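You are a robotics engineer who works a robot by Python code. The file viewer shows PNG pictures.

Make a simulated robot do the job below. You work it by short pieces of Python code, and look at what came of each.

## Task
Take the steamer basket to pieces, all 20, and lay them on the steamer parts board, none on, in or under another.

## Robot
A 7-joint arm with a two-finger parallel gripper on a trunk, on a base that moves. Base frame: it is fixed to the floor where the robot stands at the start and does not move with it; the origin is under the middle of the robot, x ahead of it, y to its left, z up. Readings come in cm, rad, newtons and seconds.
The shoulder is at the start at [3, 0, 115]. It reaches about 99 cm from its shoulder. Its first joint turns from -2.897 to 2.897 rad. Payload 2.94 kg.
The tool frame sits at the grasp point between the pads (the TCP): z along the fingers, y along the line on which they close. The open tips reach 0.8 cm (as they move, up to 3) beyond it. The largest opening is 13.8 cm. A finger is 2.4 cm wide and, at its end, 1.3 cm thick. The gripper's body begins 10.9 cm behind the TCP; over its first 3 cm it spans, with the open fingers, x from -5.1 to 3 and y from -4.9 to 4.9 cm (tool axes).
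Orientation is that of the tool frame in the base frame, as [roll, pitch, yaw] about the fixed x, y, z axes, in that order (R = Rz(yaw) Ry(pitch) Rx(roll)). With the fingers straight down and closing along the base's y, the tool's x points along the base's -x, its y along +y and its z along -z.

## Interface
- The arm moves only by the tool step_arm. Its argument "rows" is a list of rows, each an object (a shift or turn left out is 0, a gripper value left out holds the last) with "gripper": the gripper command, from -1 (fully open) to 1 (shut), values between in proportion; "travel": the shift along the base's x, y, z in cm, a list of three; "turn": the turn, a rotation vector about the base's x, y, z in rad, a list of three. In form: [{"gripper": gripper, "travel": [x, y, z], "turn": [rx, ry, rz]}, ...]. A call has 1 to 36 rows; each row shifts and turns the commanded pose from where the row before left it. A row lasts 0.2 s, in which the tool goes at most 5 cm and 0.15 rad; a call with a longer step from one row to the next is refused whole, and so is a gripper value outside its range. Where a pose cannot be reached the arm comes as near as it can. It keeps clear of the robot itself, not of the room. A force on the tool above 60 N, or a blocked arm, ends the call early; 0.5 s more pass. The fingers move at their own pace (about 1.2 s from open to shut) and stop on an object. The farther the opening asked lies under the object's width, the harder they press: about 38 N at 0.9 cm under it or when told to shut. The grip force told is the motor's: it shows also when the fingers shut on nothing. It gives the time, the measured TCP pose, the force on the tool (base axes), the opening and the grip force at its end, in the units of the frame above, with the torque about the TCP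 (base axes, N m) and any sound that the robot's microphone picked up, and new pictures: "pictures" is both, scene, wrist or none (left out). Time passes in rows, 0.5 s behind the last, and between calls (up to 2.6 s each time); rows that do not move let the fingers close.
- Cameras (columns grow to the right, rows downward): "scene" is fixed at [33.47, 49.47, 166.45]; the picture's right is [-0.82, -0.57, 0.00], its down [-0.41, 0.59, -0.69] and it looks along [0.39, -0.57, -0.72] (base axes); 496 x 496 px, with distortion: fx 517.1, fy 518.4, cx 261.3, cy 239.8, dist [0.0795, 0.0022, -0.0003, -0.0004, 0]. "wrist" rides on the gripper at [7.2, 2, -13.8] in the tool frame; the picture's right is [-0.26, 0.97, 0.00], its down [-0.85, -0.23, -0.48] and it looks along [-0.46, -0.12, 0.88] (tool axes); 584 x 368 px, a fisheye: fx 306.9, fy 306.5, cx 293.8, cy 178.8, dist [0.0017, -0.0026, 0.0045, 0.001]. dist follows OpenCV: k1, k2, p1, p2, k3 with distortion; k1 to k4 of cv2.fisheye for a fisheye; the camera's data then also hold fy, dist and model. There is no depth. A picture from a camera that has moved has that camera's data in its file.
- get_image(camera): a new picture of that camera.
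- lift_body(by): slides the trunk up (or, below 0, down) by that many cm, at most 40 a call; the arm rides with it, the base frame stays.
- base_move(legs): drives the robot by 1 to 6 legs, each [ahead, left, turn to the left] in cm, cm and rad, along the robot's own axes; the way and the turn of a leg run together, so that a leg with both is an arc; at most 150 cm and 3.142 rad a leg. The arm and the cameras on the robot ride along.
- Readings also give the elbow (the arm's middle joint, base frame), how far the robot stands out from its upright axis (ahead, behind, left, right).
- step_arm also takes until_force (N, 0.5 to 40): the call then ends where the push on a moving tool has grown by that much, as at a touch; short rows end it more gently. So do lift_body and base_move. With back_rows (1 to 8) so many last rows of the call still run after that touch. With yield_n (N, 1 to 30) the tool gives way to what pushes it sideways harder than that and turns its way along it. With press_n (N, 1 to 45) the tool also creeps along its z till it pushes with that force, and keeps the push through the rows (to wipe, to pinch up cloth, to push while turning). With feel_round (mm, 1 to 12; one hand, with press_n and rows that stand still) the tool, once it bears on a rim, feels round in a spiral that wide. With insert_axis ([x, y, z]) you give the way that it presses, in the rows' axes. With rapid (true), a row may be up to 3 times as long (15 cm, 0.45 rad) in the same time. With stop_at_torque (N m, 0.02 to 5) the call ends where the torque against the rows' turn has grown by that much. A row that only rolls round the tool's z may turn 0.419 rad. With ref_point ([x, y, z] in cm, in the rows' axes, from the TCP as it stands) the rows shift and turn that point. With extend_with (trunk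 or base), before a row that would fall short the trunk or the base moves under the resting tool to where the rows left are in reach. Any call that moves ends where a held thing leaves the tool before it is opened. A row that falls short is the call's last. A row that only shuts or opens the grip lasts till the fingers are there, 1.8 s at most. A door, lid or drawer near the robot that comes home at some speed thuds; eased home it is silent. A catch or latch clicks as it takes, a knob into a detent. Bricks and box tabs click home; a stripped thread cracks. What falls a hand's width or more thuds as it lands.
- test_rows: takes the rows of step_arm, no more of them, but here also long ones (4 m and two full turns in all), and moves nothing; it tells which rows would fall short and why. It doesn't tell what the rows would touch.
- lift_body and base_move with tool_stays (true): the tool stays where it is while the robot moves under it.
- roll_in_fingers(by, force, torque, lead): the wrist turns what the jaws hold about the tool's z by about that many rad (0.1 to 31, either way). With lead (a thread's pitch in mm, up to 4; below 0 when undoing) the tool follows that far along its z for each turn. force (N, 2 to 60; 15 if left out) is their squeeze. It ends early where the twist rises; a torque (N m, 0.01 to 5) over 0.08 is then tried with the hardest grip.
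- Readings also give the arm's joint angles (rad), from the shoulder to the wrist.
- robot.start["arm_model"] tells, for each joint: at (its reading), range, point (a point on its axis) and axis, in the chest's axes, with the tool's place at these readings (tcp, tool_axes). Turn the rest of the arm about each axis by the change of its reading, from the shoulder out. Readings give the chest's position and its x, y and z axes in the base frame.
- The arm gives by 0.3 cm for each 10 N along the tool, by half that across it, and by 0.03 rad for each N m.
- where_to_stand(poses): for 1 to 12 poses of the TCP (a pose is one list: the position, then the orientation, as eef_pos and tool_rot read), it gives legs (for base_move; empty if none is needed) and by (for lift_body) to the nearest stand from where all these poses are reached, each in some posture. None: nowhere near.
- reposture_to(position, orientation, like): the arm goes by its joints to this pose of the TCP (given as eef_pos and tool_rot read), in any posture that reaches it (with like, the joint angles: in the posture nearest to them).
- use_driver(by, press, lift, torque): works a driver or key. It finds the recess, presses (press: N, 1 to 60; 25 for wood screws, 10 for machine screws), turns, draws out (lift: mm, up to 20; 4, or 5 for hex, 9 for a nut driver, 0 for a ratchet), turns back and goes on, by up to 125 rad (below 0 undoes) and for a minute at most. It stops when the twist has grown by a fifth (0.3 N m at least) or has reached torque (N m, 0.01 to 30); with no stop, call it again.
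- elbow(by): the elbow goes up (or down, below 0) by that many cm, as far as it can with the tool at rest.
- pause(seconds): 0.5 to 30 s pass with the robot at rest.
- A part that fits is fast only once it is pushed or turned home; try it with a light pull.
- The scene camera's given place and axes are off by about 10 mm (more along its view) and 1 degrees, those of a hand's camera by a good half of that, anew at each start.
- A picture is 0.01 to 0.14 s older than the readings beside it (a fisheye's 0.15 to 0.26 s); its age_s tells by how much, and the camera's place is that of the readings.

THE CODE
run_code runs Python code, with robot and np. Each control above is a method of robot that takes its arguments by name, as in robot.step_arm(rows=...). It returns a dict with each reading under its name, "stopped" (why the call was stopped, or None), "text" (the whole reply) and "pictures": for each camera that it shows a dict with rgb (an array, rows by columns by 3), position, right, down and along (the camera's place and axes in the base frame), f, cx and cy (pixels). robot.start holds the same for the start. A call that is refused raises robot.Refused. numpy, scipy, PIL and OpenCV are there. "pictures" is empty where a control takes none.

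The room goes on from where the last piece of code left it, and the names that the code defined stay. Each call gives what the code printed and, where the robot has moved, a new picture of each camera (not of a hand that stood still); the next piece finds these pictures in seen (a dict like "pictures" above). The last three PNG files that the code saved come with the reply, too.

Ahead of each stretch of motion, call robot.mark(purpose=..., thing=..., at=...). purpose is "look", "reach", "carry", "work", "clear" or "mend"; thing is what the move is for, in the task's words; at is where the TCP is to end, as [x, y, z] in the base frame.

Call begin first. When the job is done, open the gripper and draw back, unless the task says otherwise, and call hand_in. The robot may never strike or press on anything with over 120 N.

Request:
begin()

```text
The code runs in /workdir/runs/start0.
time_s: 0.0
eef_pos: [26.91, -37.21, 105.78]
tool_rot: [3.141, 0.0, -3.14]
contact_force: [0.2, -0.2, -0.5]
ft_torque: [0.0, 0.01, 0.03]
width: 13.82
grip_force: 0.0
joint angles: [1.051, 0.269, 0.059, 1.868, -0.017, 1.007, -0.984]
elbow: [9.89, -10.95, 148.83]
trunk travel left (down, up): [-37.0, 8.3]
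robot x, y, heading: [-0.02, -0.02, 0.001]
stands out: [32.0, 28.3, 28.3, 46.5]
chest position: [-0.04, 0.07, 114.93]
chest axes: [[1.0, 0.0, 0.0], [0.0, 1.0, 0.0], [0.0, 0.0, 1.0]]
at 0 s; pictures: scene, wrist
```

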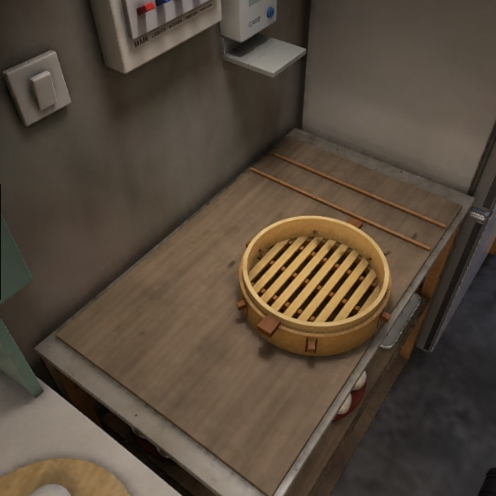

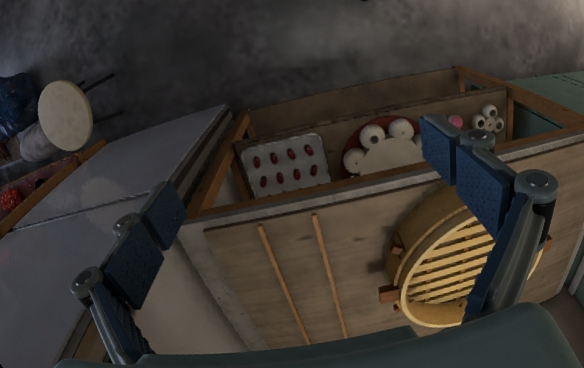

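```python
from PIL import Image
import cv2
print({k:v for k,v in robot.start.items() if k!='pictures'})
P=robot.start['pictures']
for k,p in P.items(): print(k,{a:b for a,b in p.items() if a!='rgb'})
def crop(p,box,s,name):
    im=Image.fromarray(p['rgb']).crop(box); im=im.resize((im.width*s,im.height*s),Image.BICUBIC); im.save(name)
crop(P['scene'],(220,190,410,380),6,'a.png')
crop(P['wrist'],(360,160,584,368),5,'b.png')
crop(P['scene'],(0,0,496,496),2,'c.png')
```

```text
{'stopped': None, 'text': 'time_s: 0.0\neef_pos: [26.91, -37.21, 105.78]\ntool_rot: [3.141, 0.0, -3.14]\ncontact_force: [0.2, -0.2, -0.5]\nft_torque: [0.0, 0.01, 0.03]\nwidth: 13.82\ngrip_force: 0.0\njoint angles: [1.051, 0.269, 0.059, 1.868, -0.017, 1.007, -0.984]\nelbow: [9.89, -10.95, 148.83]\ntrunk travel left (down, up): [-37.0, 8.3]\nrobot x, y, heading: [-0.02, -0.02, 0.001]\nstands out: [32.0, 28.3, 28.3, 46.5]\nchest position: [-0.04, 0.07, 114.93]\nchest axes: [[1.0, 0.0, 0.0], [0.0, 1.0, 0.0], [0.0, 0.0, 1.0]]', 'time_s': 0.0, 'eef_pos': [26.91, -37.21, 105.78], 'tool_rot': [3.141, 0.0, -3.14], 'contact_force': [0.2, -0.2, -0.5], 'ft_torque': [0.0, 0.01, 0.03], 'width': 13.82, 'grip_force': 0.0, 'joint angles': [1.051, 0.269, 0.059, 1.868, -0.017, 1.007, -0.984], 'elbow': [9.89, -10.95, 148.83], 'trunk travel left (down, up)': [-37.0, 8.3], 'robot x, y, heading': [-0.02, -0.02, 0.001], 'stands out': [32.0, 28.3, 28.3, 46.5], 'chest position': [-0.04, 0.07, 114.93], 'chest axes': [[1.0, 0.0, 0.0], [0.0, 1.0, 0.0], [0.0, 0.0, 1.0]], 'arm_model': {'at': [1.05016, 0.26808, 0.05847, 1.86715, -0.01833, 1.00688, -0.98402], 'range': [[-2.86234, 2.86234], [-1.46608, 2.05949], [-2.56563, 2.56563], [0.03491, 2.56563], [-2.86234, 2.86234], [-2.00713, 2.00713], [-3.00197, 3.00197]], 'point': [[3.0, 0.0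, -14.0], [3.0, 0.0, 0.0], [4.42, -2.48, 10.41], [9.55, -11.03, 33.81], [15.76, -20.47, 30.72], [26.9, -37.22, 18.0], [26.9, -37.22, 11.0]], 'axis': [[0.0, 0.0, -1.0], [0.8675, 0.4974, 0.0], [0.1317, -0.2297, 0.9643], [0.8379, 0.5455, 0.0155], [0.4681, -0.7038, -0.5344], [0.8327, 0.5538, 0.0001], [0.0001, 0.0, -1.0]], 'slides': [False, False, False, False, False, False, False], 'tcp': [26.9, -37.22, -9.2], 'tool_axes': [[-1.0, -0.0001, -0.0001], [-0.0001, 1.0, 0.0], [0.0001, 0.0, -1.0]]}}
scene {'position': array([ 33.47,  49.47, 166.45]), 'right': array([-0.825 , -0.5652,  0.    ]), 'down': array([-0.4067,  0.5938, -0.6943]), 'along': array([ 0.3924, -0.5728, -0.7197]), 'f': 517.1, 'cx': 261.3, 'cy': 239.8, 'fy': 518.4, 'dist': array([ 0.0795,  0.0022, -0.0003, -0.0004,  0.    ]), 'model': 'radial', 'age_s': 0.124}
wrist {'position': array([ 19.78, -35.28, 119.64]), 'right': array([2.637e-01, 9.646e-01, 8.000e-04]), 'down': array([ 0.8484, -0.2323,  0.4757]), 'along': array([ 0.4591, -0.1248, -0.8796]), 'f': 306.9, 'cx': 293.8, 'cy': 178.8, 'fy': 306.5, 'dist': array([ 0.0017, -0.0026,  0.0045,  0.001 ]), 'model': 'fisheye', 'age_s': 0.203}
at 0 s; pictures: a.png, b.png, c.png
```

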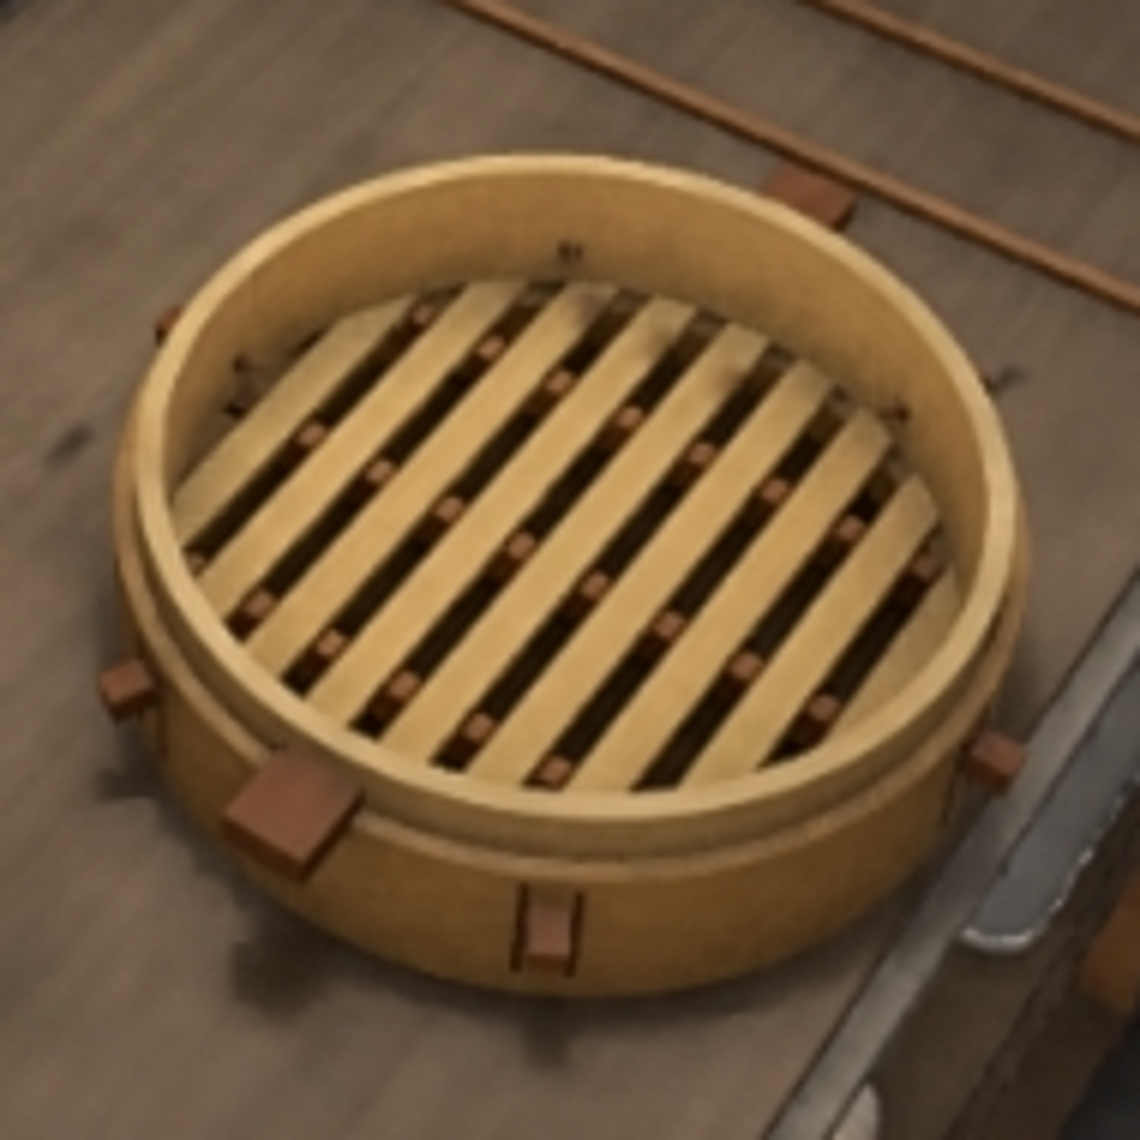

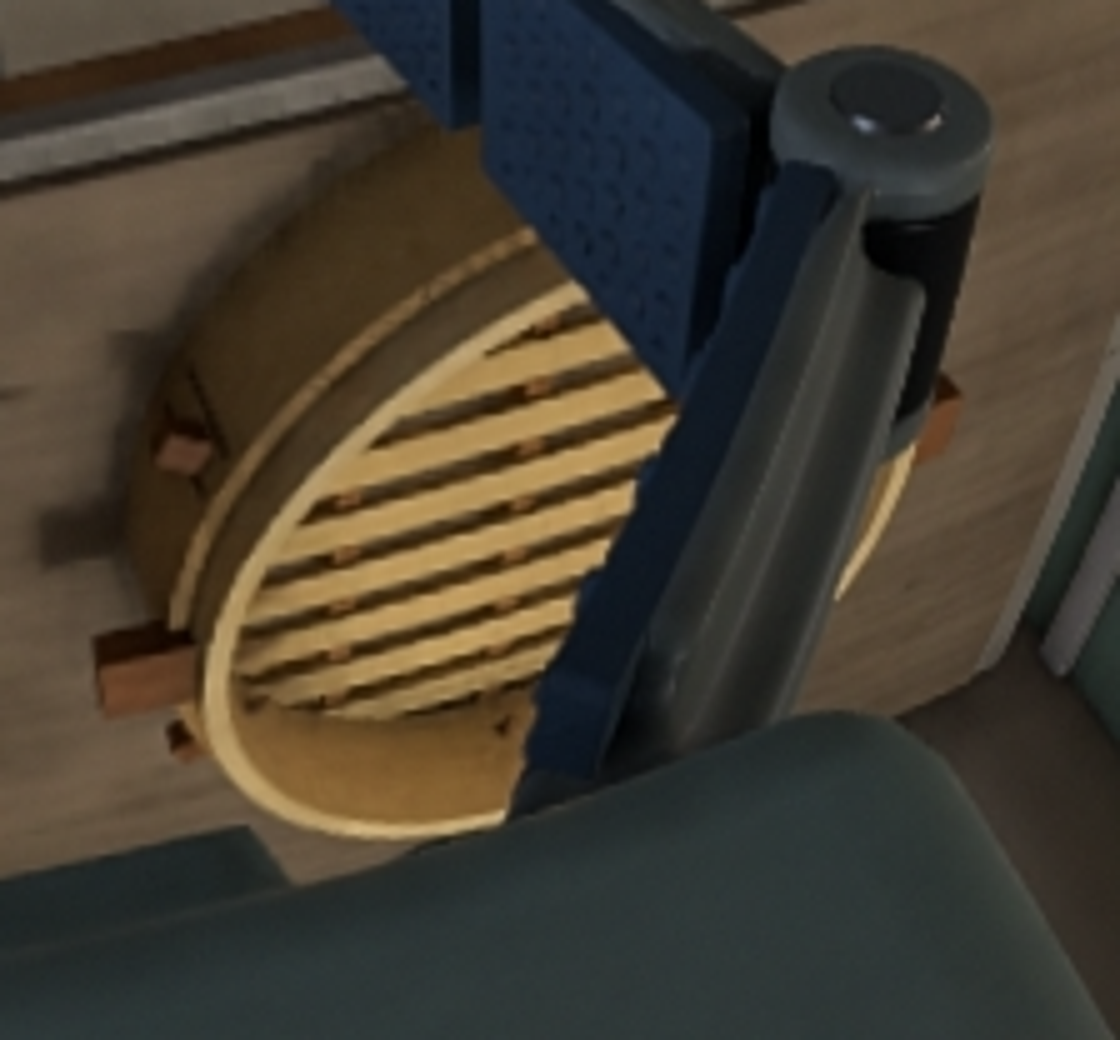

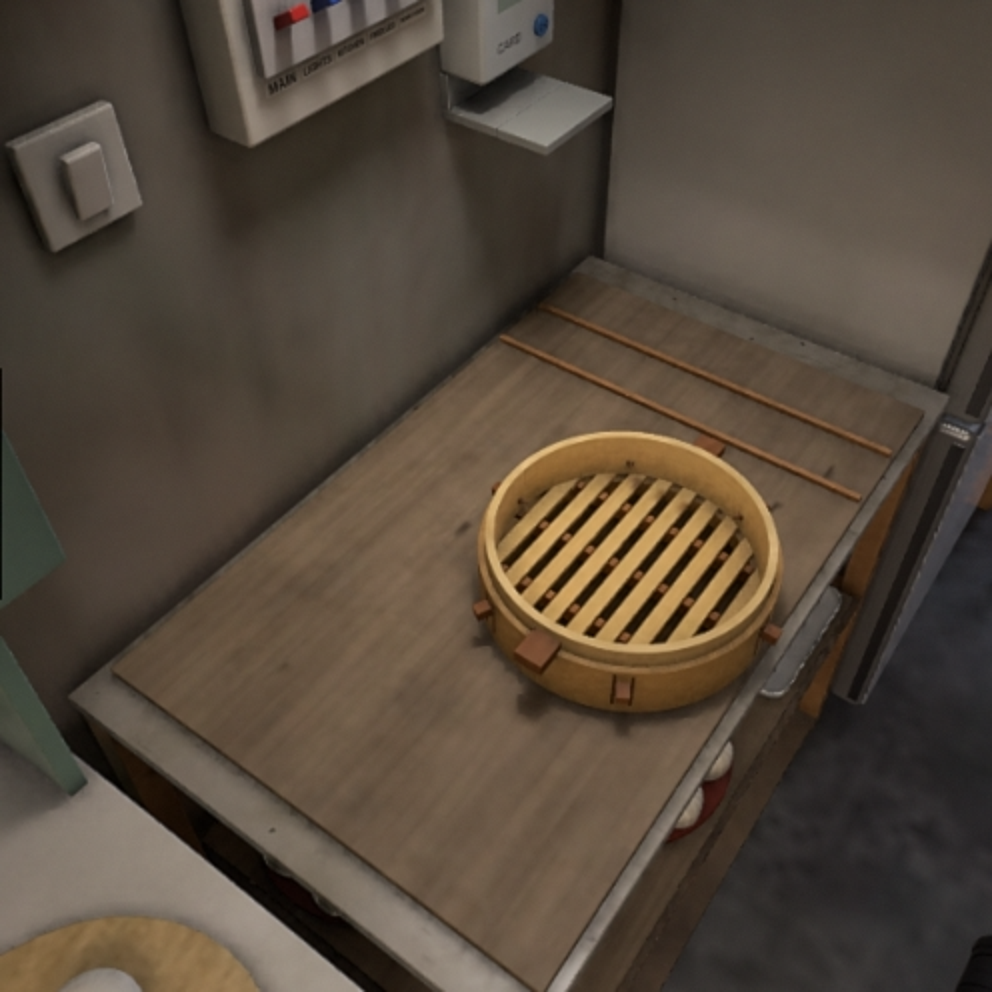

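```python
from scipy.spatial.transform import Rotation as Rot
from scipy.optimize import least_squares
np.set_printoptions(precision=2,suppress=True,linewidth=150)
def Kmat(p): return np.array([[p['f'],0,p['cx']],[0,p['fy'],p['cy']],[0,0,1.]])
def Rc(p): return np.array([p['right'],p['down'],p['along']])
def ray(p,uv):
    uv=np.array(uv,float).reshape(-1,1,2)
    if p['model']=='fisheye': n=cv2.fisheye.undistortPoints(uv,Kmat(p),np.array(p['dist'],float))
    else: n=cv2.undistortPoints(uv,Kmat(p),np.array(p['dist'],float))
    n=n.reshape(-1,2); d=np.c_[n,np.ones(len(n))]@Rc(p)
    return d/np.linalg.norm(d,axis=1,keepdims=True)
def proj(p,X):
    X=np.array(X,float).reshape(-1,3); c=(X-p['position'])@Rc(p).T
    if p['model']=='fisheye':
        r=np.hypot(c[:,0],c[:,1]); th=np.arctan2(r,c[:,2]); k=p['dist']
        td=th*(1+k[0]*th**2+k[1]*th**4+k[2]*th**6+k[3]*th**8); s=td/np.maximum(r,1e-9)
        return np.c_[p['f']*c[:,0]*s+p['cx'],p['fy']*c[:,1]*s+p['cy']]
    return cv2.projectPoints(c,np.zeros(3),np.zeros(3),Kmat(p),np.array(p['dist'],float))[0].reshape(-1,2)
def onz(p,uv,z):
    d=ray(p,uv); t=(z-p['position'][2])/d[:,2]; return p['position']+d*t[:,None]
def tri(obs):
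    A=np.zeros((3,3));b=np.zeros(3)
    for p,uv in obs:
        d=ray(p,uv)[0];M=np.eye(3)-np.outer(d,d);A+=M;b+=M@p['position']
    X=np.linalg.solve(A,b)
    return X,[float(np.linalg.norm(proj(p,X)[0]-uv).round(1)) for p,uv in obs]
def zoom(p,box,s,name,pts=None,grid=10,gain=1.0):
    a=np.clip(p['rgb'].astype(float)*gain,0,255).astype(np.uint8)
    im=Image.fromarray(a).crop(box); im=np.array(im.resize((im.width*s,im.height*s),Image.BICUBIC))
    if grid:
        for u in range((box[0]//grid+1)*grid,box[2],grid):
            x=int((u-box[0]+.5)*s); cv2.line(im,(x,0),(x,8),(255,255,0),1)
            if u%(2*grid)==0: cv2.putText(im,str(u),(x-12,22),0,.4,(255,255,0),1)
        for v in range((box[1]//grid+1)*grid,box[3],grid):
            y=int((v-box[1]+.5)*s); cv2.line(im,(0,y),(8,y),(255,255,0),1)
            if v%(2*grid)==0: cv2.putText(im,str(v),(10,y+4),0,.4,(255,255,0),1)
    if pts is not None:
        for q in proj(p,pts):
            cv2.circle(im,(int((q[0]-box[0]+.5)*s),int((q[1]-box[1]+.5)*s)),2,(0,255,255),-1)
    Image.fromarray(im).save(name)
S0=P['scene'];W0=P['wrist']
zoom(W0,(170,170,430,368),4,'a.png',gain=1.5)
zoom(S0,(230,110,490,290),4,'b.png',gain=1.3)
```

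```text
at 0 s; pictures: a.png, b.png
```

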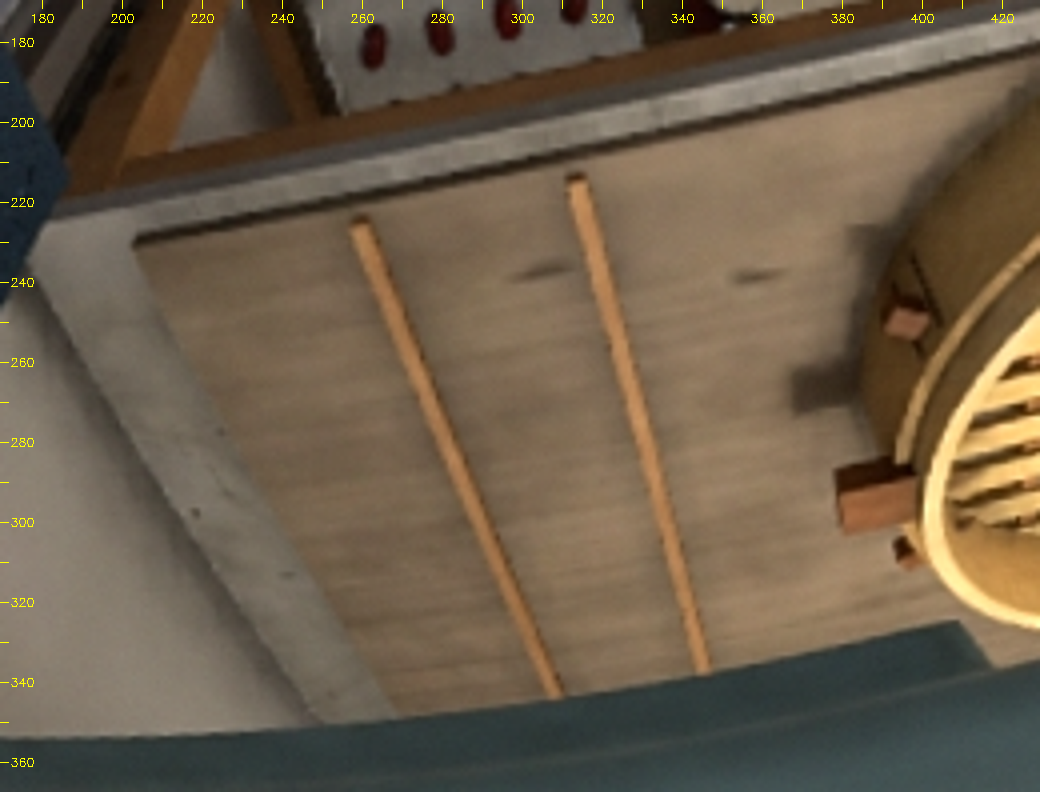

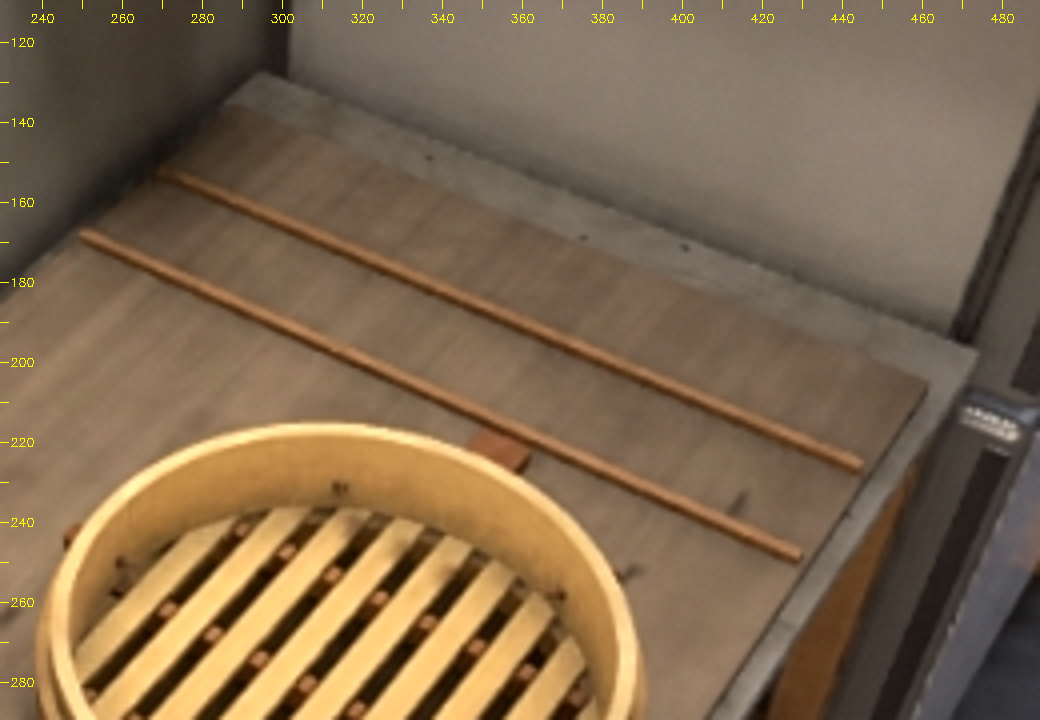

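```python
for nm,s,w in [('corner',(461,205),(203,230.5)),('bat1',(445,225.3),(259.3,225.3)),('bat2',(429.5,248),(313.2,214.6)),('tablecorner',(473.5,197),(167,227)),('lug',(361.5,222.5),(378.5,293.5))]:
    print(nm,tri([(S0,s),(W0,w)]))
for z in (78,80,82):
    print(z);print(onz(S0,[(461,205),(287,135),(56,335),(272,496),(445,225.3),(429.5,248),(269,152),(249.5,168)],z))
```

```text
corner (array([ 47.25, -59.4 ,  77.97]), [0.4, 0.5])
bat1 (array([ 47.66, -48.73,  79.27]), [0.5, 0.6])
bat2 (array([ 47.86, -39.67,  79.25]), [0.6, 0.8])
tablecorner (array([ 46.21, -67.5 ,  75.55]), [1.3, 1.7])
lug (array([ 62.16, -31.8 ,  86.16]), [1.5, 1.9])
78
[[ 47.18 -59.24  78.  ]
 [ 99.59 -60.42  78.  ]
 [100.58  23.91  78.  ]
 [ 48.39  24.68  78.  ]
 [ 47.78 -50.04  78.  ]
 [ 47.97 -40.83  78.  ]
 [ 99.38 -50.6   78.  ]
 [ 99.76 -41.58  78.  ]]
80
[[ 46.87 -56.78  80.  ]
 [ 98.09 -57.94  80.  ]
 [ 99.07  24.49  80.  ]
 [ 48.05  25.24  80.  ]
 [ 47.46 -47.79  80.  ]
 [ 47.64 -38.78  80.  ]
 [ 97.88 -48.34  80.  ]
 [ 98.26 -39.52  80.  ]]
82
[[ 46.56 -54.32  82.  ]
 [ 96.6  -55.45  82.  ]
 [ 97.55  25.06  82.  ]
 [ 47.71  25.8   82.  ]
 [ 47.13 -45.54  82.  ]
 [ 47.31 -36.74  82.  ]
 [ 96.39 -46.07  82.  ]
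 [ 96.76 -37.46  82.  ]]
at 0 s; pictures: none, as the robot has not moved
```

```python
def A(x,y): return (220+x/6-.5,190+y/6-.5)
def B(x,y): return (360+x/5-.5,160+y/5-.5)
ringS=[A(*q) for q in [(560,162),(400,186),(290,245),(200,330),(150,440),(165,545),(240,665),(350,748),(480,792),(620,806),(760,783),(880,718),(975,610),(1000,510),(965,385),(880,280),(780,210),(680,175)]]
ringW=[B(*q) for q in [(575,297),(480,345),(380,430),(300,510),(245,595),(217,680),(235,760),(290,815),(380,832),(480,824),(845,585),(905,470)]]
def res(x):
    r=[]
    for p,L in((S0,ringS),(W0,ringW)):
        X=onz(p,L,x[2]); r+=list(np.hypot(X[:,0]-x[0],X[:,1]-x[1])-x[3])
    return r
s=least_squares(res,[63,-15,87,13]);print(s.x,np.round(s.fun,2))
for nm,u in [('pegA',A(125,680)),('pegB',A(548,935)),('pegC',A(995,755)),('pegD',A(170,320)),('lugN',A(290,810)),('lugF',A(810,195))]:
    for z in (83,84,85,87): 
        X=onz(S0,[u],z)[0];d=X[:2]-s.x[:2];print(nm,X,round(np.hypot(*d),2),round(np.degrees(np.arctan2(d[1],d[0])),1))
for u in [B(185,455),B(182,738),B(145,680)]:
    for z in (83,84,85,87):
        X=onz(W0,[u],z)[0];d=X[:2]-s.x[:2];print('w',X,round(np.hypot(*d),2),round(np.degrees(np.arctan2(d[1],d[0])),1))
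zoom(S0,(225,280,405,370),7,'a.png',gain=1.5)
```

```text
[ 63.54 -13.44  87.95  14.25] [-0.28 -0.49 -0.81 -0.59 -0.1  -0.08  0.06  0.19  0.1   0.11  0.07 -0.14 -0.11 -0.11 -0.3  -0.33 -0.08 -0.1  -0.16  0.1  -0.1   0.13  0.22  0.38
  0.38  0.66  0.51  0.57  0.24  0.06]
pegA [72.54 -0.12 83.  ] 16.07 56.0
pegA [72.07  0.47 84.  ] 16.32 58.5
pegA [71.6   1.07 85.  ] 16.59 60.9
pegA [70.67  2.26 87.  ] 17.23 65.6
pegB [55.89  0.37 83.  ] 15.79 119.0
pegB [55.62  0.96 84.  ] 16.43 118.8
pegB [55.35  1.55 85.  ] 17.08 118.7
pegB [54.81  2.72 87.  ] 18.37 118.4
pegC [ 47.38 -13.76  83.  ] 16.17 -178.8
pegC [ 47.21 -13.01  84.  ] 16.33 178.5
pegC [ 47.05 -12.25  85.  ] 16.54 175.9
pegC [ 46.71 -10.73  87.  ] 17.05 170.9
pegD [ 80.92 -14.48  83.  ] 17.4 -3.4
pegD [ 80.35 -13.71  84.  ] 16.81 -0.9
pegD [ 79.78 -12.94  85.  ] 16.24 1.7
pegD [ 78.64 -11.41  87.  ] 15.23 7.6
lugN [65.1   1.07 83.  ] 14.59 83.9
lugN [64.72  1.65 84.  ] 15.13 85.5
lugN [64.34  2.23 85.  ] 15.69 87.1
lugN [63.58  3.39 87.  ] 16.83 89.9
lugF [ 64.41 -33.84  83.  ] 20.42 -87.6
lugF [ 64.04 -32.84  84.  ] 19.41 -88.5
lugF [ 63.67 -31.84  85.  ] 18.4 -89.6
lugF [ 62.92 -29.85  87.  ] 16.42 -92.2
w [ 56.49 -27.6   83.  ] 15.83 -116.5
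w [ 55.48 -27.81  84.  ] 16.48 -119.3
w [ 54.48 -28.02  85.  ] 17.17 -121.9
w [ 52.48 -28.44  87.  ] 18.64 -126.4
w [ 72.58 -28.45  83.  ] 17.52 -59.0
w [ 71.14 -28.64  84.  ] 16.99 -63.4
w [ 69.7  -28.82  85.  ] 16.57 -68.2
w [ 66.81 -29.2   87.  ] 16.09 -78.3
w [ 68.07 -29.76  83.  ] 16.94 -74.5
w [ 66.75 -29.91  84.  ] 16.78 -79.0
w [ 65.43 -30.06  85.  ] 16.73 -83.5
w [ 62.8  -30.36  87.  ] 16.94 -92.5
at 0 s; pictures: a.png
```

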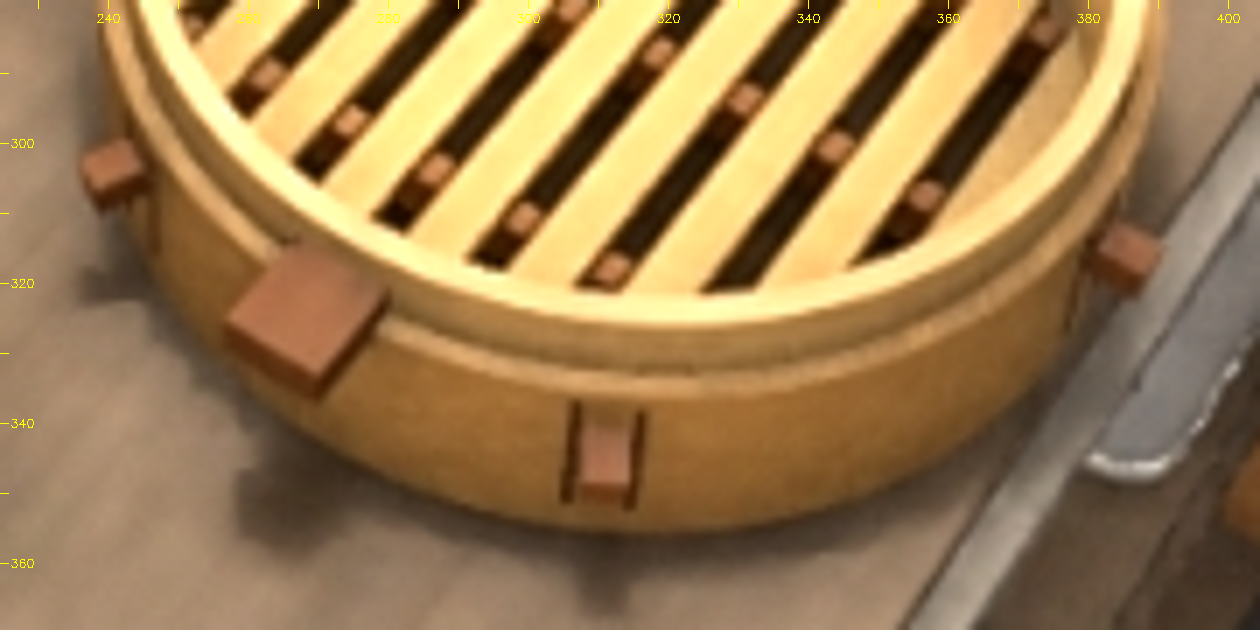

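```python
teeth=[A(*q) for q in [(312,437),(380,472),(450,510),(520,548),(594,587),(668,626),(745,667),(823,710)]]
print(onz(S0,teeth,82.5))
print(onz(S0,[A(425,315),A(490,348),A(848,528),A(926,568),A(258,605),A(552,772)],82.5))
def Rtool(r): return Rot.from_euler('xyz',r['tool_rot']).as_matrix()
R0=Rtool(robot.start);T0=np.array(robot.start['eef_pos'])
print('cam in tool',R0.T@(W0['position']-T0),Rc(W0)@R0)
zoom(W0,(60,160,220,368),5,'a.png',gain=2)
zoom(W0,(400,100,584,330),5,'b.png',gain=2)
def pose(x,y,z,psi): return [x,y,z,np.pi,0,np.pi+np.radians(psi)]
print(robot.where_to_stand(poses=[pose(43.5,-13.5,87,0),pose(83.5,-13.5,87,0),pose(81,-44.5,83,0),pose(71,10,89,0),pose(50,-44.5,83,90)])['text'])
```

```text
[[ 73.6  -13.01  82.5 ]
 [ 70.68 -13.    82.5 ]
 [ 67.68 -12.92  82.5 ]
 [ 64.76 -12.83  82.5 ]
 [ 61.77 -12.79  82.5 ]
 [ 58.85 -12.74  82.5 ]
 [ 55.87 -12.69  82.5 ]
 [ 52.91 -12.58  82.5 ]]
[[ 73.47 -20.47  82.5 ]
 [ 70.59 -20.4   82.5 ]
 [ 55.78 -20.11  82.5 ]
 [ 52.75 -20.02  82.5 ]
 [ 70.88  -5.58  82.5 ]
 [ 59.04  -5.31  82.5 ]]
cam in tool [  7.13   1.95 -13.86] [[-0.27  0.96 -0.  ]
 [-0.85 -0.23 -0.48]
 [-0.46 -0.13  0.88]]
legs: [[15.0, -22.5, 0.0]]
by: 0.0
at 0 s; pictures: scene, wrist, a.png, b.png
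```

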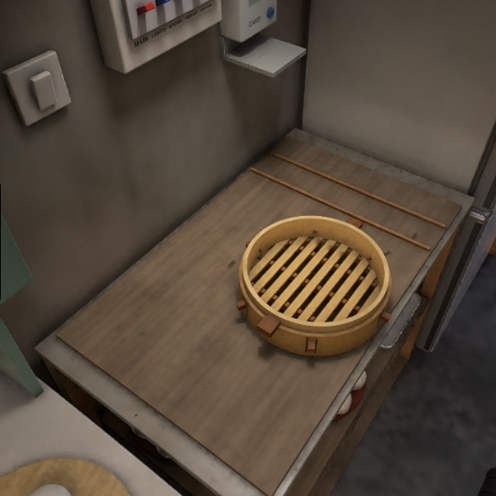

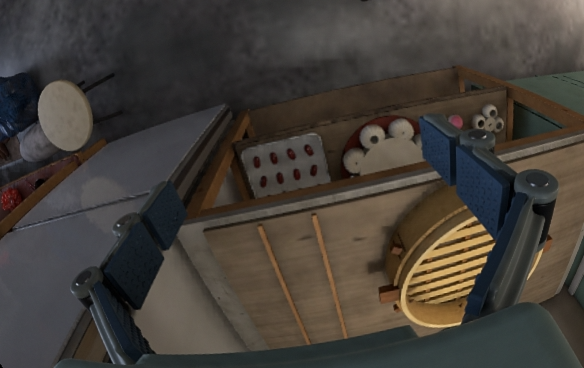

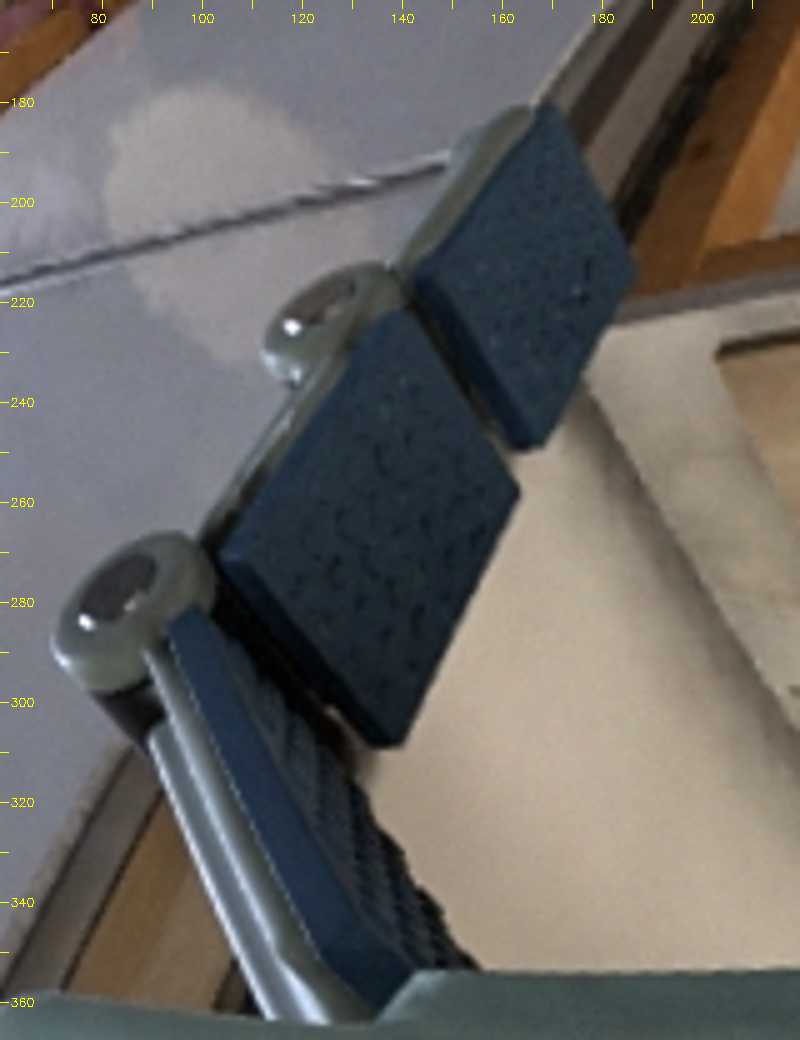

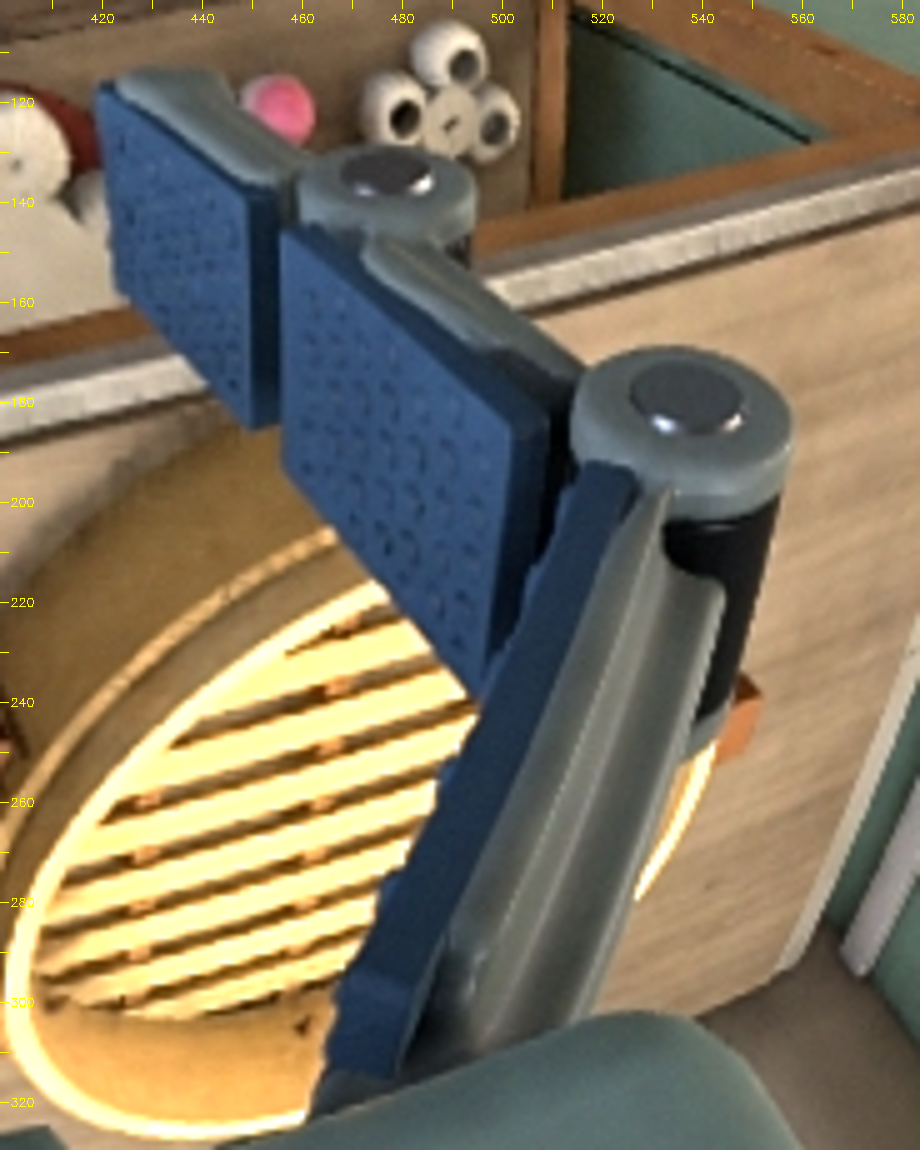

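```python
def toolcam(p,r):
    R=Rtool(r);q=dict(p);q['position']=R.T@(p['position']-np.array(r['eef_pos']))
    for k in('right','down','along'): q[k]=R.T@p[k]
    return q
TC=toolcam(W0,robot.start)
def onplane(p,uv,ax,val):
    d=ray(p,uv);t=(val-p['position'][ax])/d[:,ax];return p['position']+d*t[:,None]
print('L',onplane(TC,[(170,181),(186.5,214),(168,248),(146,213),(141,222),(163,258),(140,308),(110,271)],1,-6.91))
print('R',onplane(TC,[(419,118),(422.5,157),(449,185),(448,138),(456,145),(456,192),(496,240),(502,183)],1,6.91))
def Rpsi(psi,tilt=None):
    R=Rot.from_euler('z',np.radians(psi))*Rot.from_matrix(np.diag([-1.,1,-1]))
    return R if tilt is None else Rot.from_rotvec(tilt)*R
def gcmd(w): return float(np.clip(1-w/6.91,-1,1))
last=robot.start; LOG=[]
def plan(wps,vmax=4.0,wmax=0.13,acc=1.6,vend=0.35,r=None,blend=2.5,start=None):
    """wps: (pos, Rot or None, width or None). rows along a rounded polyline with eased speed."""
    r=r or last
    p=[np.array(r['eef_pos'],float)];Rs=[Rot.from_euler('xyz',r['tool_rot'])];g=[GW[0]]
    if start is not None: p=[np.array(start[0],float)];Rs=[start[1]]
    for w in wps:
        p.append(np.array(w[0],float));Rs.append(w[1] if len(w)>1 and w[1] is not None else Rs[-1]);g.append(w[2] if len(w)>2 and w[2] is not None else g[-1])
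    k=vmax/wmax
    rv=[np.zeros(3)]+[(R*Rs[0].inv()).as_rotvec() for R in Rs[1:]]
    Q=np.array([np.r_[a,b*k,c] for a,b,c in zip(p,rv,g)])
    L=lambda d:max(np.linalg.norm(d[:3]),np.linalg.norm(d[3:6]),1e-6)
    pts=[Q[0]]
    for i in range(1,len(Q)-1):
        l0,l1=L(Q[i]-Q[i-1]),L(Q[i+1]-Q[i]);b0=min(blend,l0*.45);b1=min(blend,l1*.45)
        a=Q[i]+(Q[i-1]-Q[i])*b0/l0;c=Q[i]+(Q[i+1]-Q[i])*b1/l1
        for t in np.linspace(0,1,9): pts.append((1-t)**2*a+2*t*(1-t)*Q[i]+t*t*c)
    pts.append(Q[-1]);pts=np.array(pts)
    s=np.r_[0,np.cumsum([L(d) for d in np.diff(pts,axis=0)])];T=s[-1]
    n=1
    while True:
        v=np.minimum(np.minimum(acc*(np.arange(n)+.6),vend+acc*.75*np.arange(n)[::-1]),vmax)
        if v.sum()>=T:break
        n+=1
    ss=np.r_[0,np.cumsum(v*T/v.sum())]
    X=np.array([np.interp(ss,s,pts[:,j]) for j in range(7)]).T
    rows=[]
    for a,b in zip(X[:-1],X[1:]):
        dr=(Rot.from_rotvec(b[3:6]/k)*Rot.from_rotvec(a[3:6]/k).inv()).as_rotvec()
        rows.append({'travel':[float(x) for x in b[:3]-a[:3]],'turn':[float(x) for x in dr],'gripper':gcmd(b[6])})
    return rows,g[-1]
GW=[13.82]
def brief(r):
    e=Rot.from_euler('xyz',r['tool_rot'])*Rpsi(0).inv()
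    print('t',r['time_s'],'pos',r['eef_pos'],'rot',np.degrees(e.as_rotvec()).round(1),'F',r['contact_force'],'T',r['ft_torque'],'w',r['width'],'gf',r['grip_force'],'stop',r['stopped'])
    extra=[l for l in r['text'].split('\n') if l.split(':')[0] not in('time_s','eef_pos','tool_rot','contact_force','ft_torque','width','grip_force','joint angles','elbow','trunk travel left (down, up)','robot x, y, heading','stands out','chest position','chest axes')]
    if extra: print('   ',extra)
def step(rows,**kw):
    global last
    last=robot.step_arm(rows=rows,**kw);LOG.append(last);brief(last);return last
def go(wps,kw={},tail=[],**pk):
    rows,g=plan(wps,**pk);r=step(rows+tail,**kw);GW[0]=g;return r
def grip(w,**kw):
    GW[0]=w;return step([{'gripper':gcmd(w)}],**kw)
rows,_=plan([((33,8,103),Rpsi(0),3.5)]);print(len(rows),robot.test_rows(rows=rows)['text'])
```

```text
L [[ 1.34 -6.91  0.53]
 [-0.97 -6.91  0.5 ]
 [-0.84 -6.91 -2.76]
 [ 1.46 -6.91 -2.84]
 [ 1.41 -6.91 -3.51]
 [-0.82 -6.91 -3.55]
 [-0.8  -6.91 -6.79]
 [ 1.43 -6.91 -6.8 ]]
R [[ 1.48  6.91  0.19]
 [-0.77  6.91  0.24]
 [-0.57  6.91 -3.15]
 [ 1.72  6.91 -3.19]
 [ 1.71  6.91 -3.92]
 [-0.49  6.91 -3.88]
 [-0.35  6.91 -7.27]
 [ 1.86  6.91 -7.17]]
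15 every row is in reach
at 0 s; pictures: scene, wrist
```

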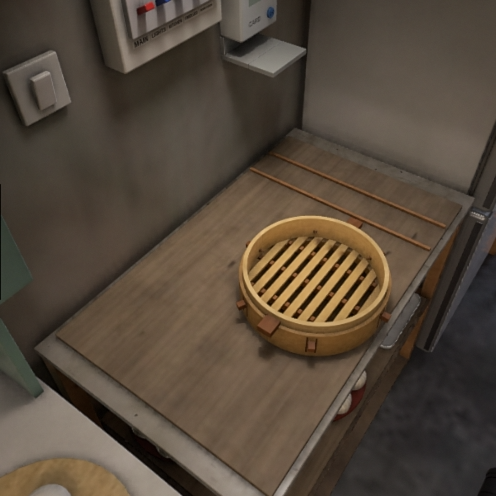

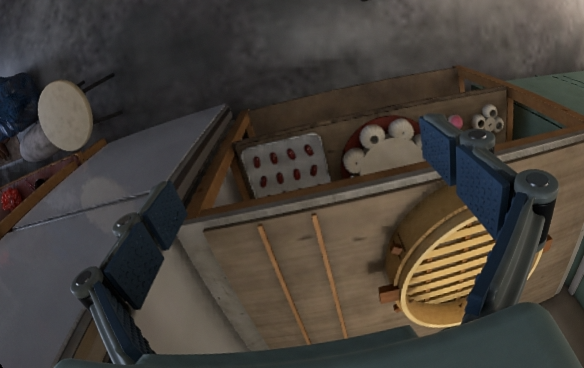

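```python
robot.mark(purpose='reach',thing='near peg of the steamer basket',at=[47.5,-13.5,102])
r=go([((33,8,102),Rpsi(0),3.5)],kw=dict(pictures='wrist'))
W1=r['pictures']['wrist'];r1=r
last=robot.base_move(legs=[[14.5,-21.5,0]]);print(last['text']);r2=last
W2=robot.get_image(camera='wrist')['pictures']['wrist']
Image.fromarray(W1['rgb']).save('a.png')
zoom(W2,(120,100,460,368),4,'b.png',gain=1.4)
```

```text
t 3.4 pos [33.07, 8.15, 101.95] rot [-0.3 -0.1  0. ] F [-0.6, 0.3, -0.8] T [-0.02, 0.02, 0.0] w 3.57 gf 0.3 stop None
    ["joints allow a turn about the tool's z of: [2.618, -3.142]"]
time_s: 6.0
eef_pos: [47.15, -13.42, 102.06]
tool_rot: [-3.138, 0.002, 3.14]
contact_force: [1.2, 0.0, -0.2]
ft_torque: [-0.04, 0.02, 0.01]
width: 3.57
grip_force: 0.1
joint angles: [0.375, 0.002, 0.642, 2.334, -0.007, 0.806, 0.272]
elbow: [20.46, -20.48, 150.88]
trunk travel left (down, up): [-37.0, 8.3]
robot x, y, heading: [14.17, -21.13, -0.003]
stands out: [38.1, 28.3, 28.3, 28.3]
chest position: [14.16, -21.53, 114.86]
chest axes: [[1.0, 0.0, 0.0001], [0.0, 1.0, -0.0002], [-0.0001, 0.0002, 1.0]]
at 6 s; pictures: scene, wrist, a.png, b.png
```

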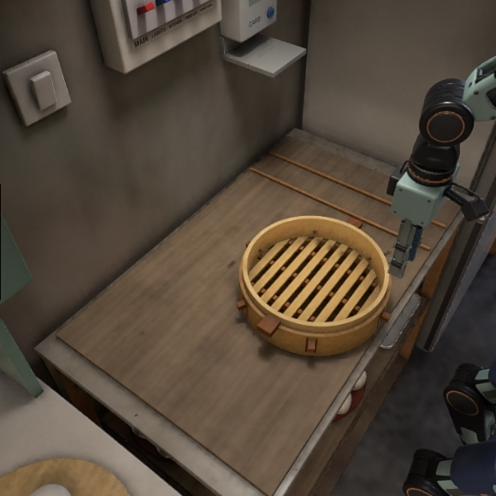

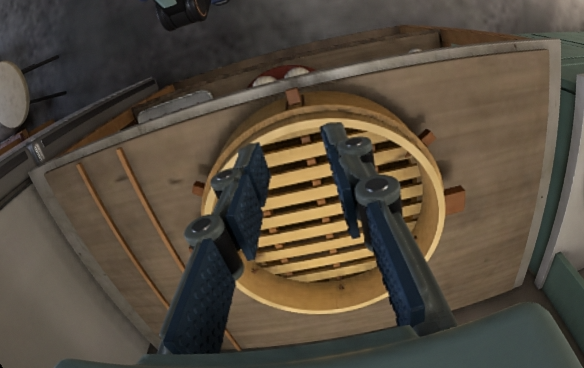

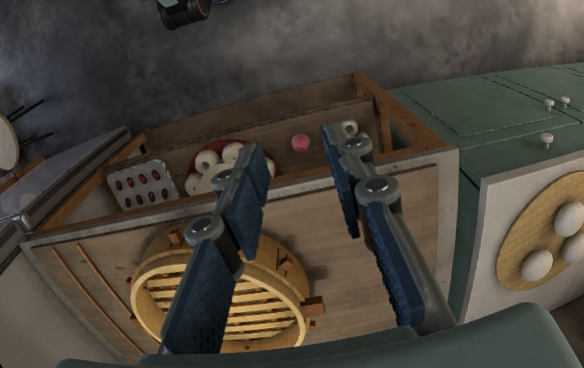

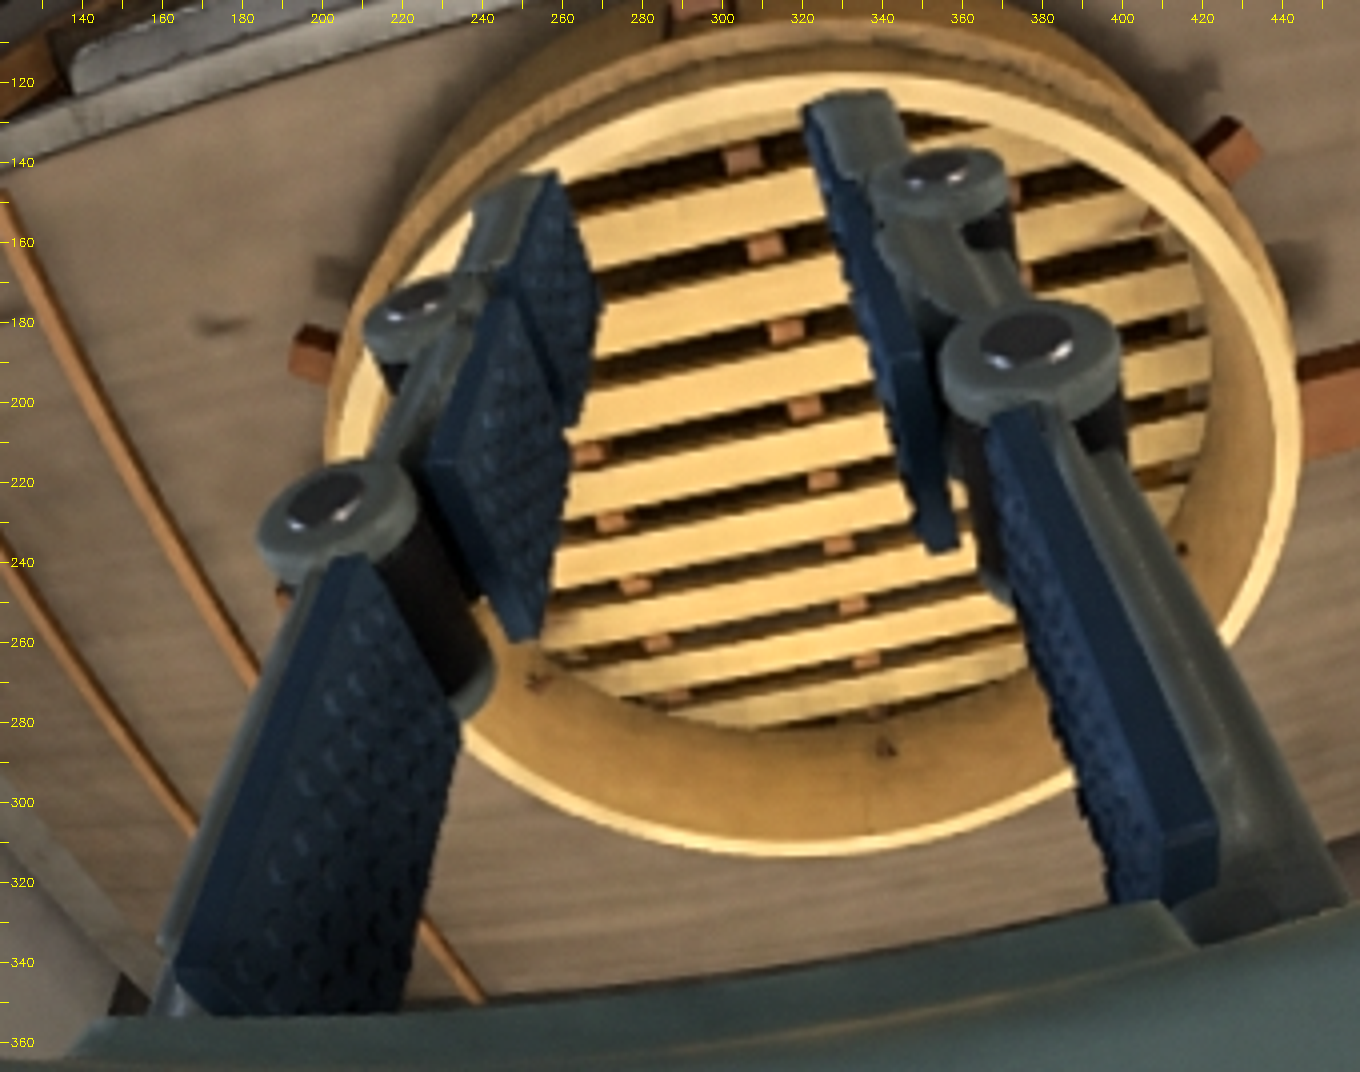

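```python
S2=seen['scene'];W2=seen['wrist']
zoom(W2,(230,70,370,190),9,'a.png',gain=1.6)
zoom(W2,(390,105,490,225),9,'b.png',gain=1.4)
zoom(S2,(360,200,450,335),9,'c.png',gain=1.6)
```

```text
at 6 s; pictures: a.png, b.png, c.png
```

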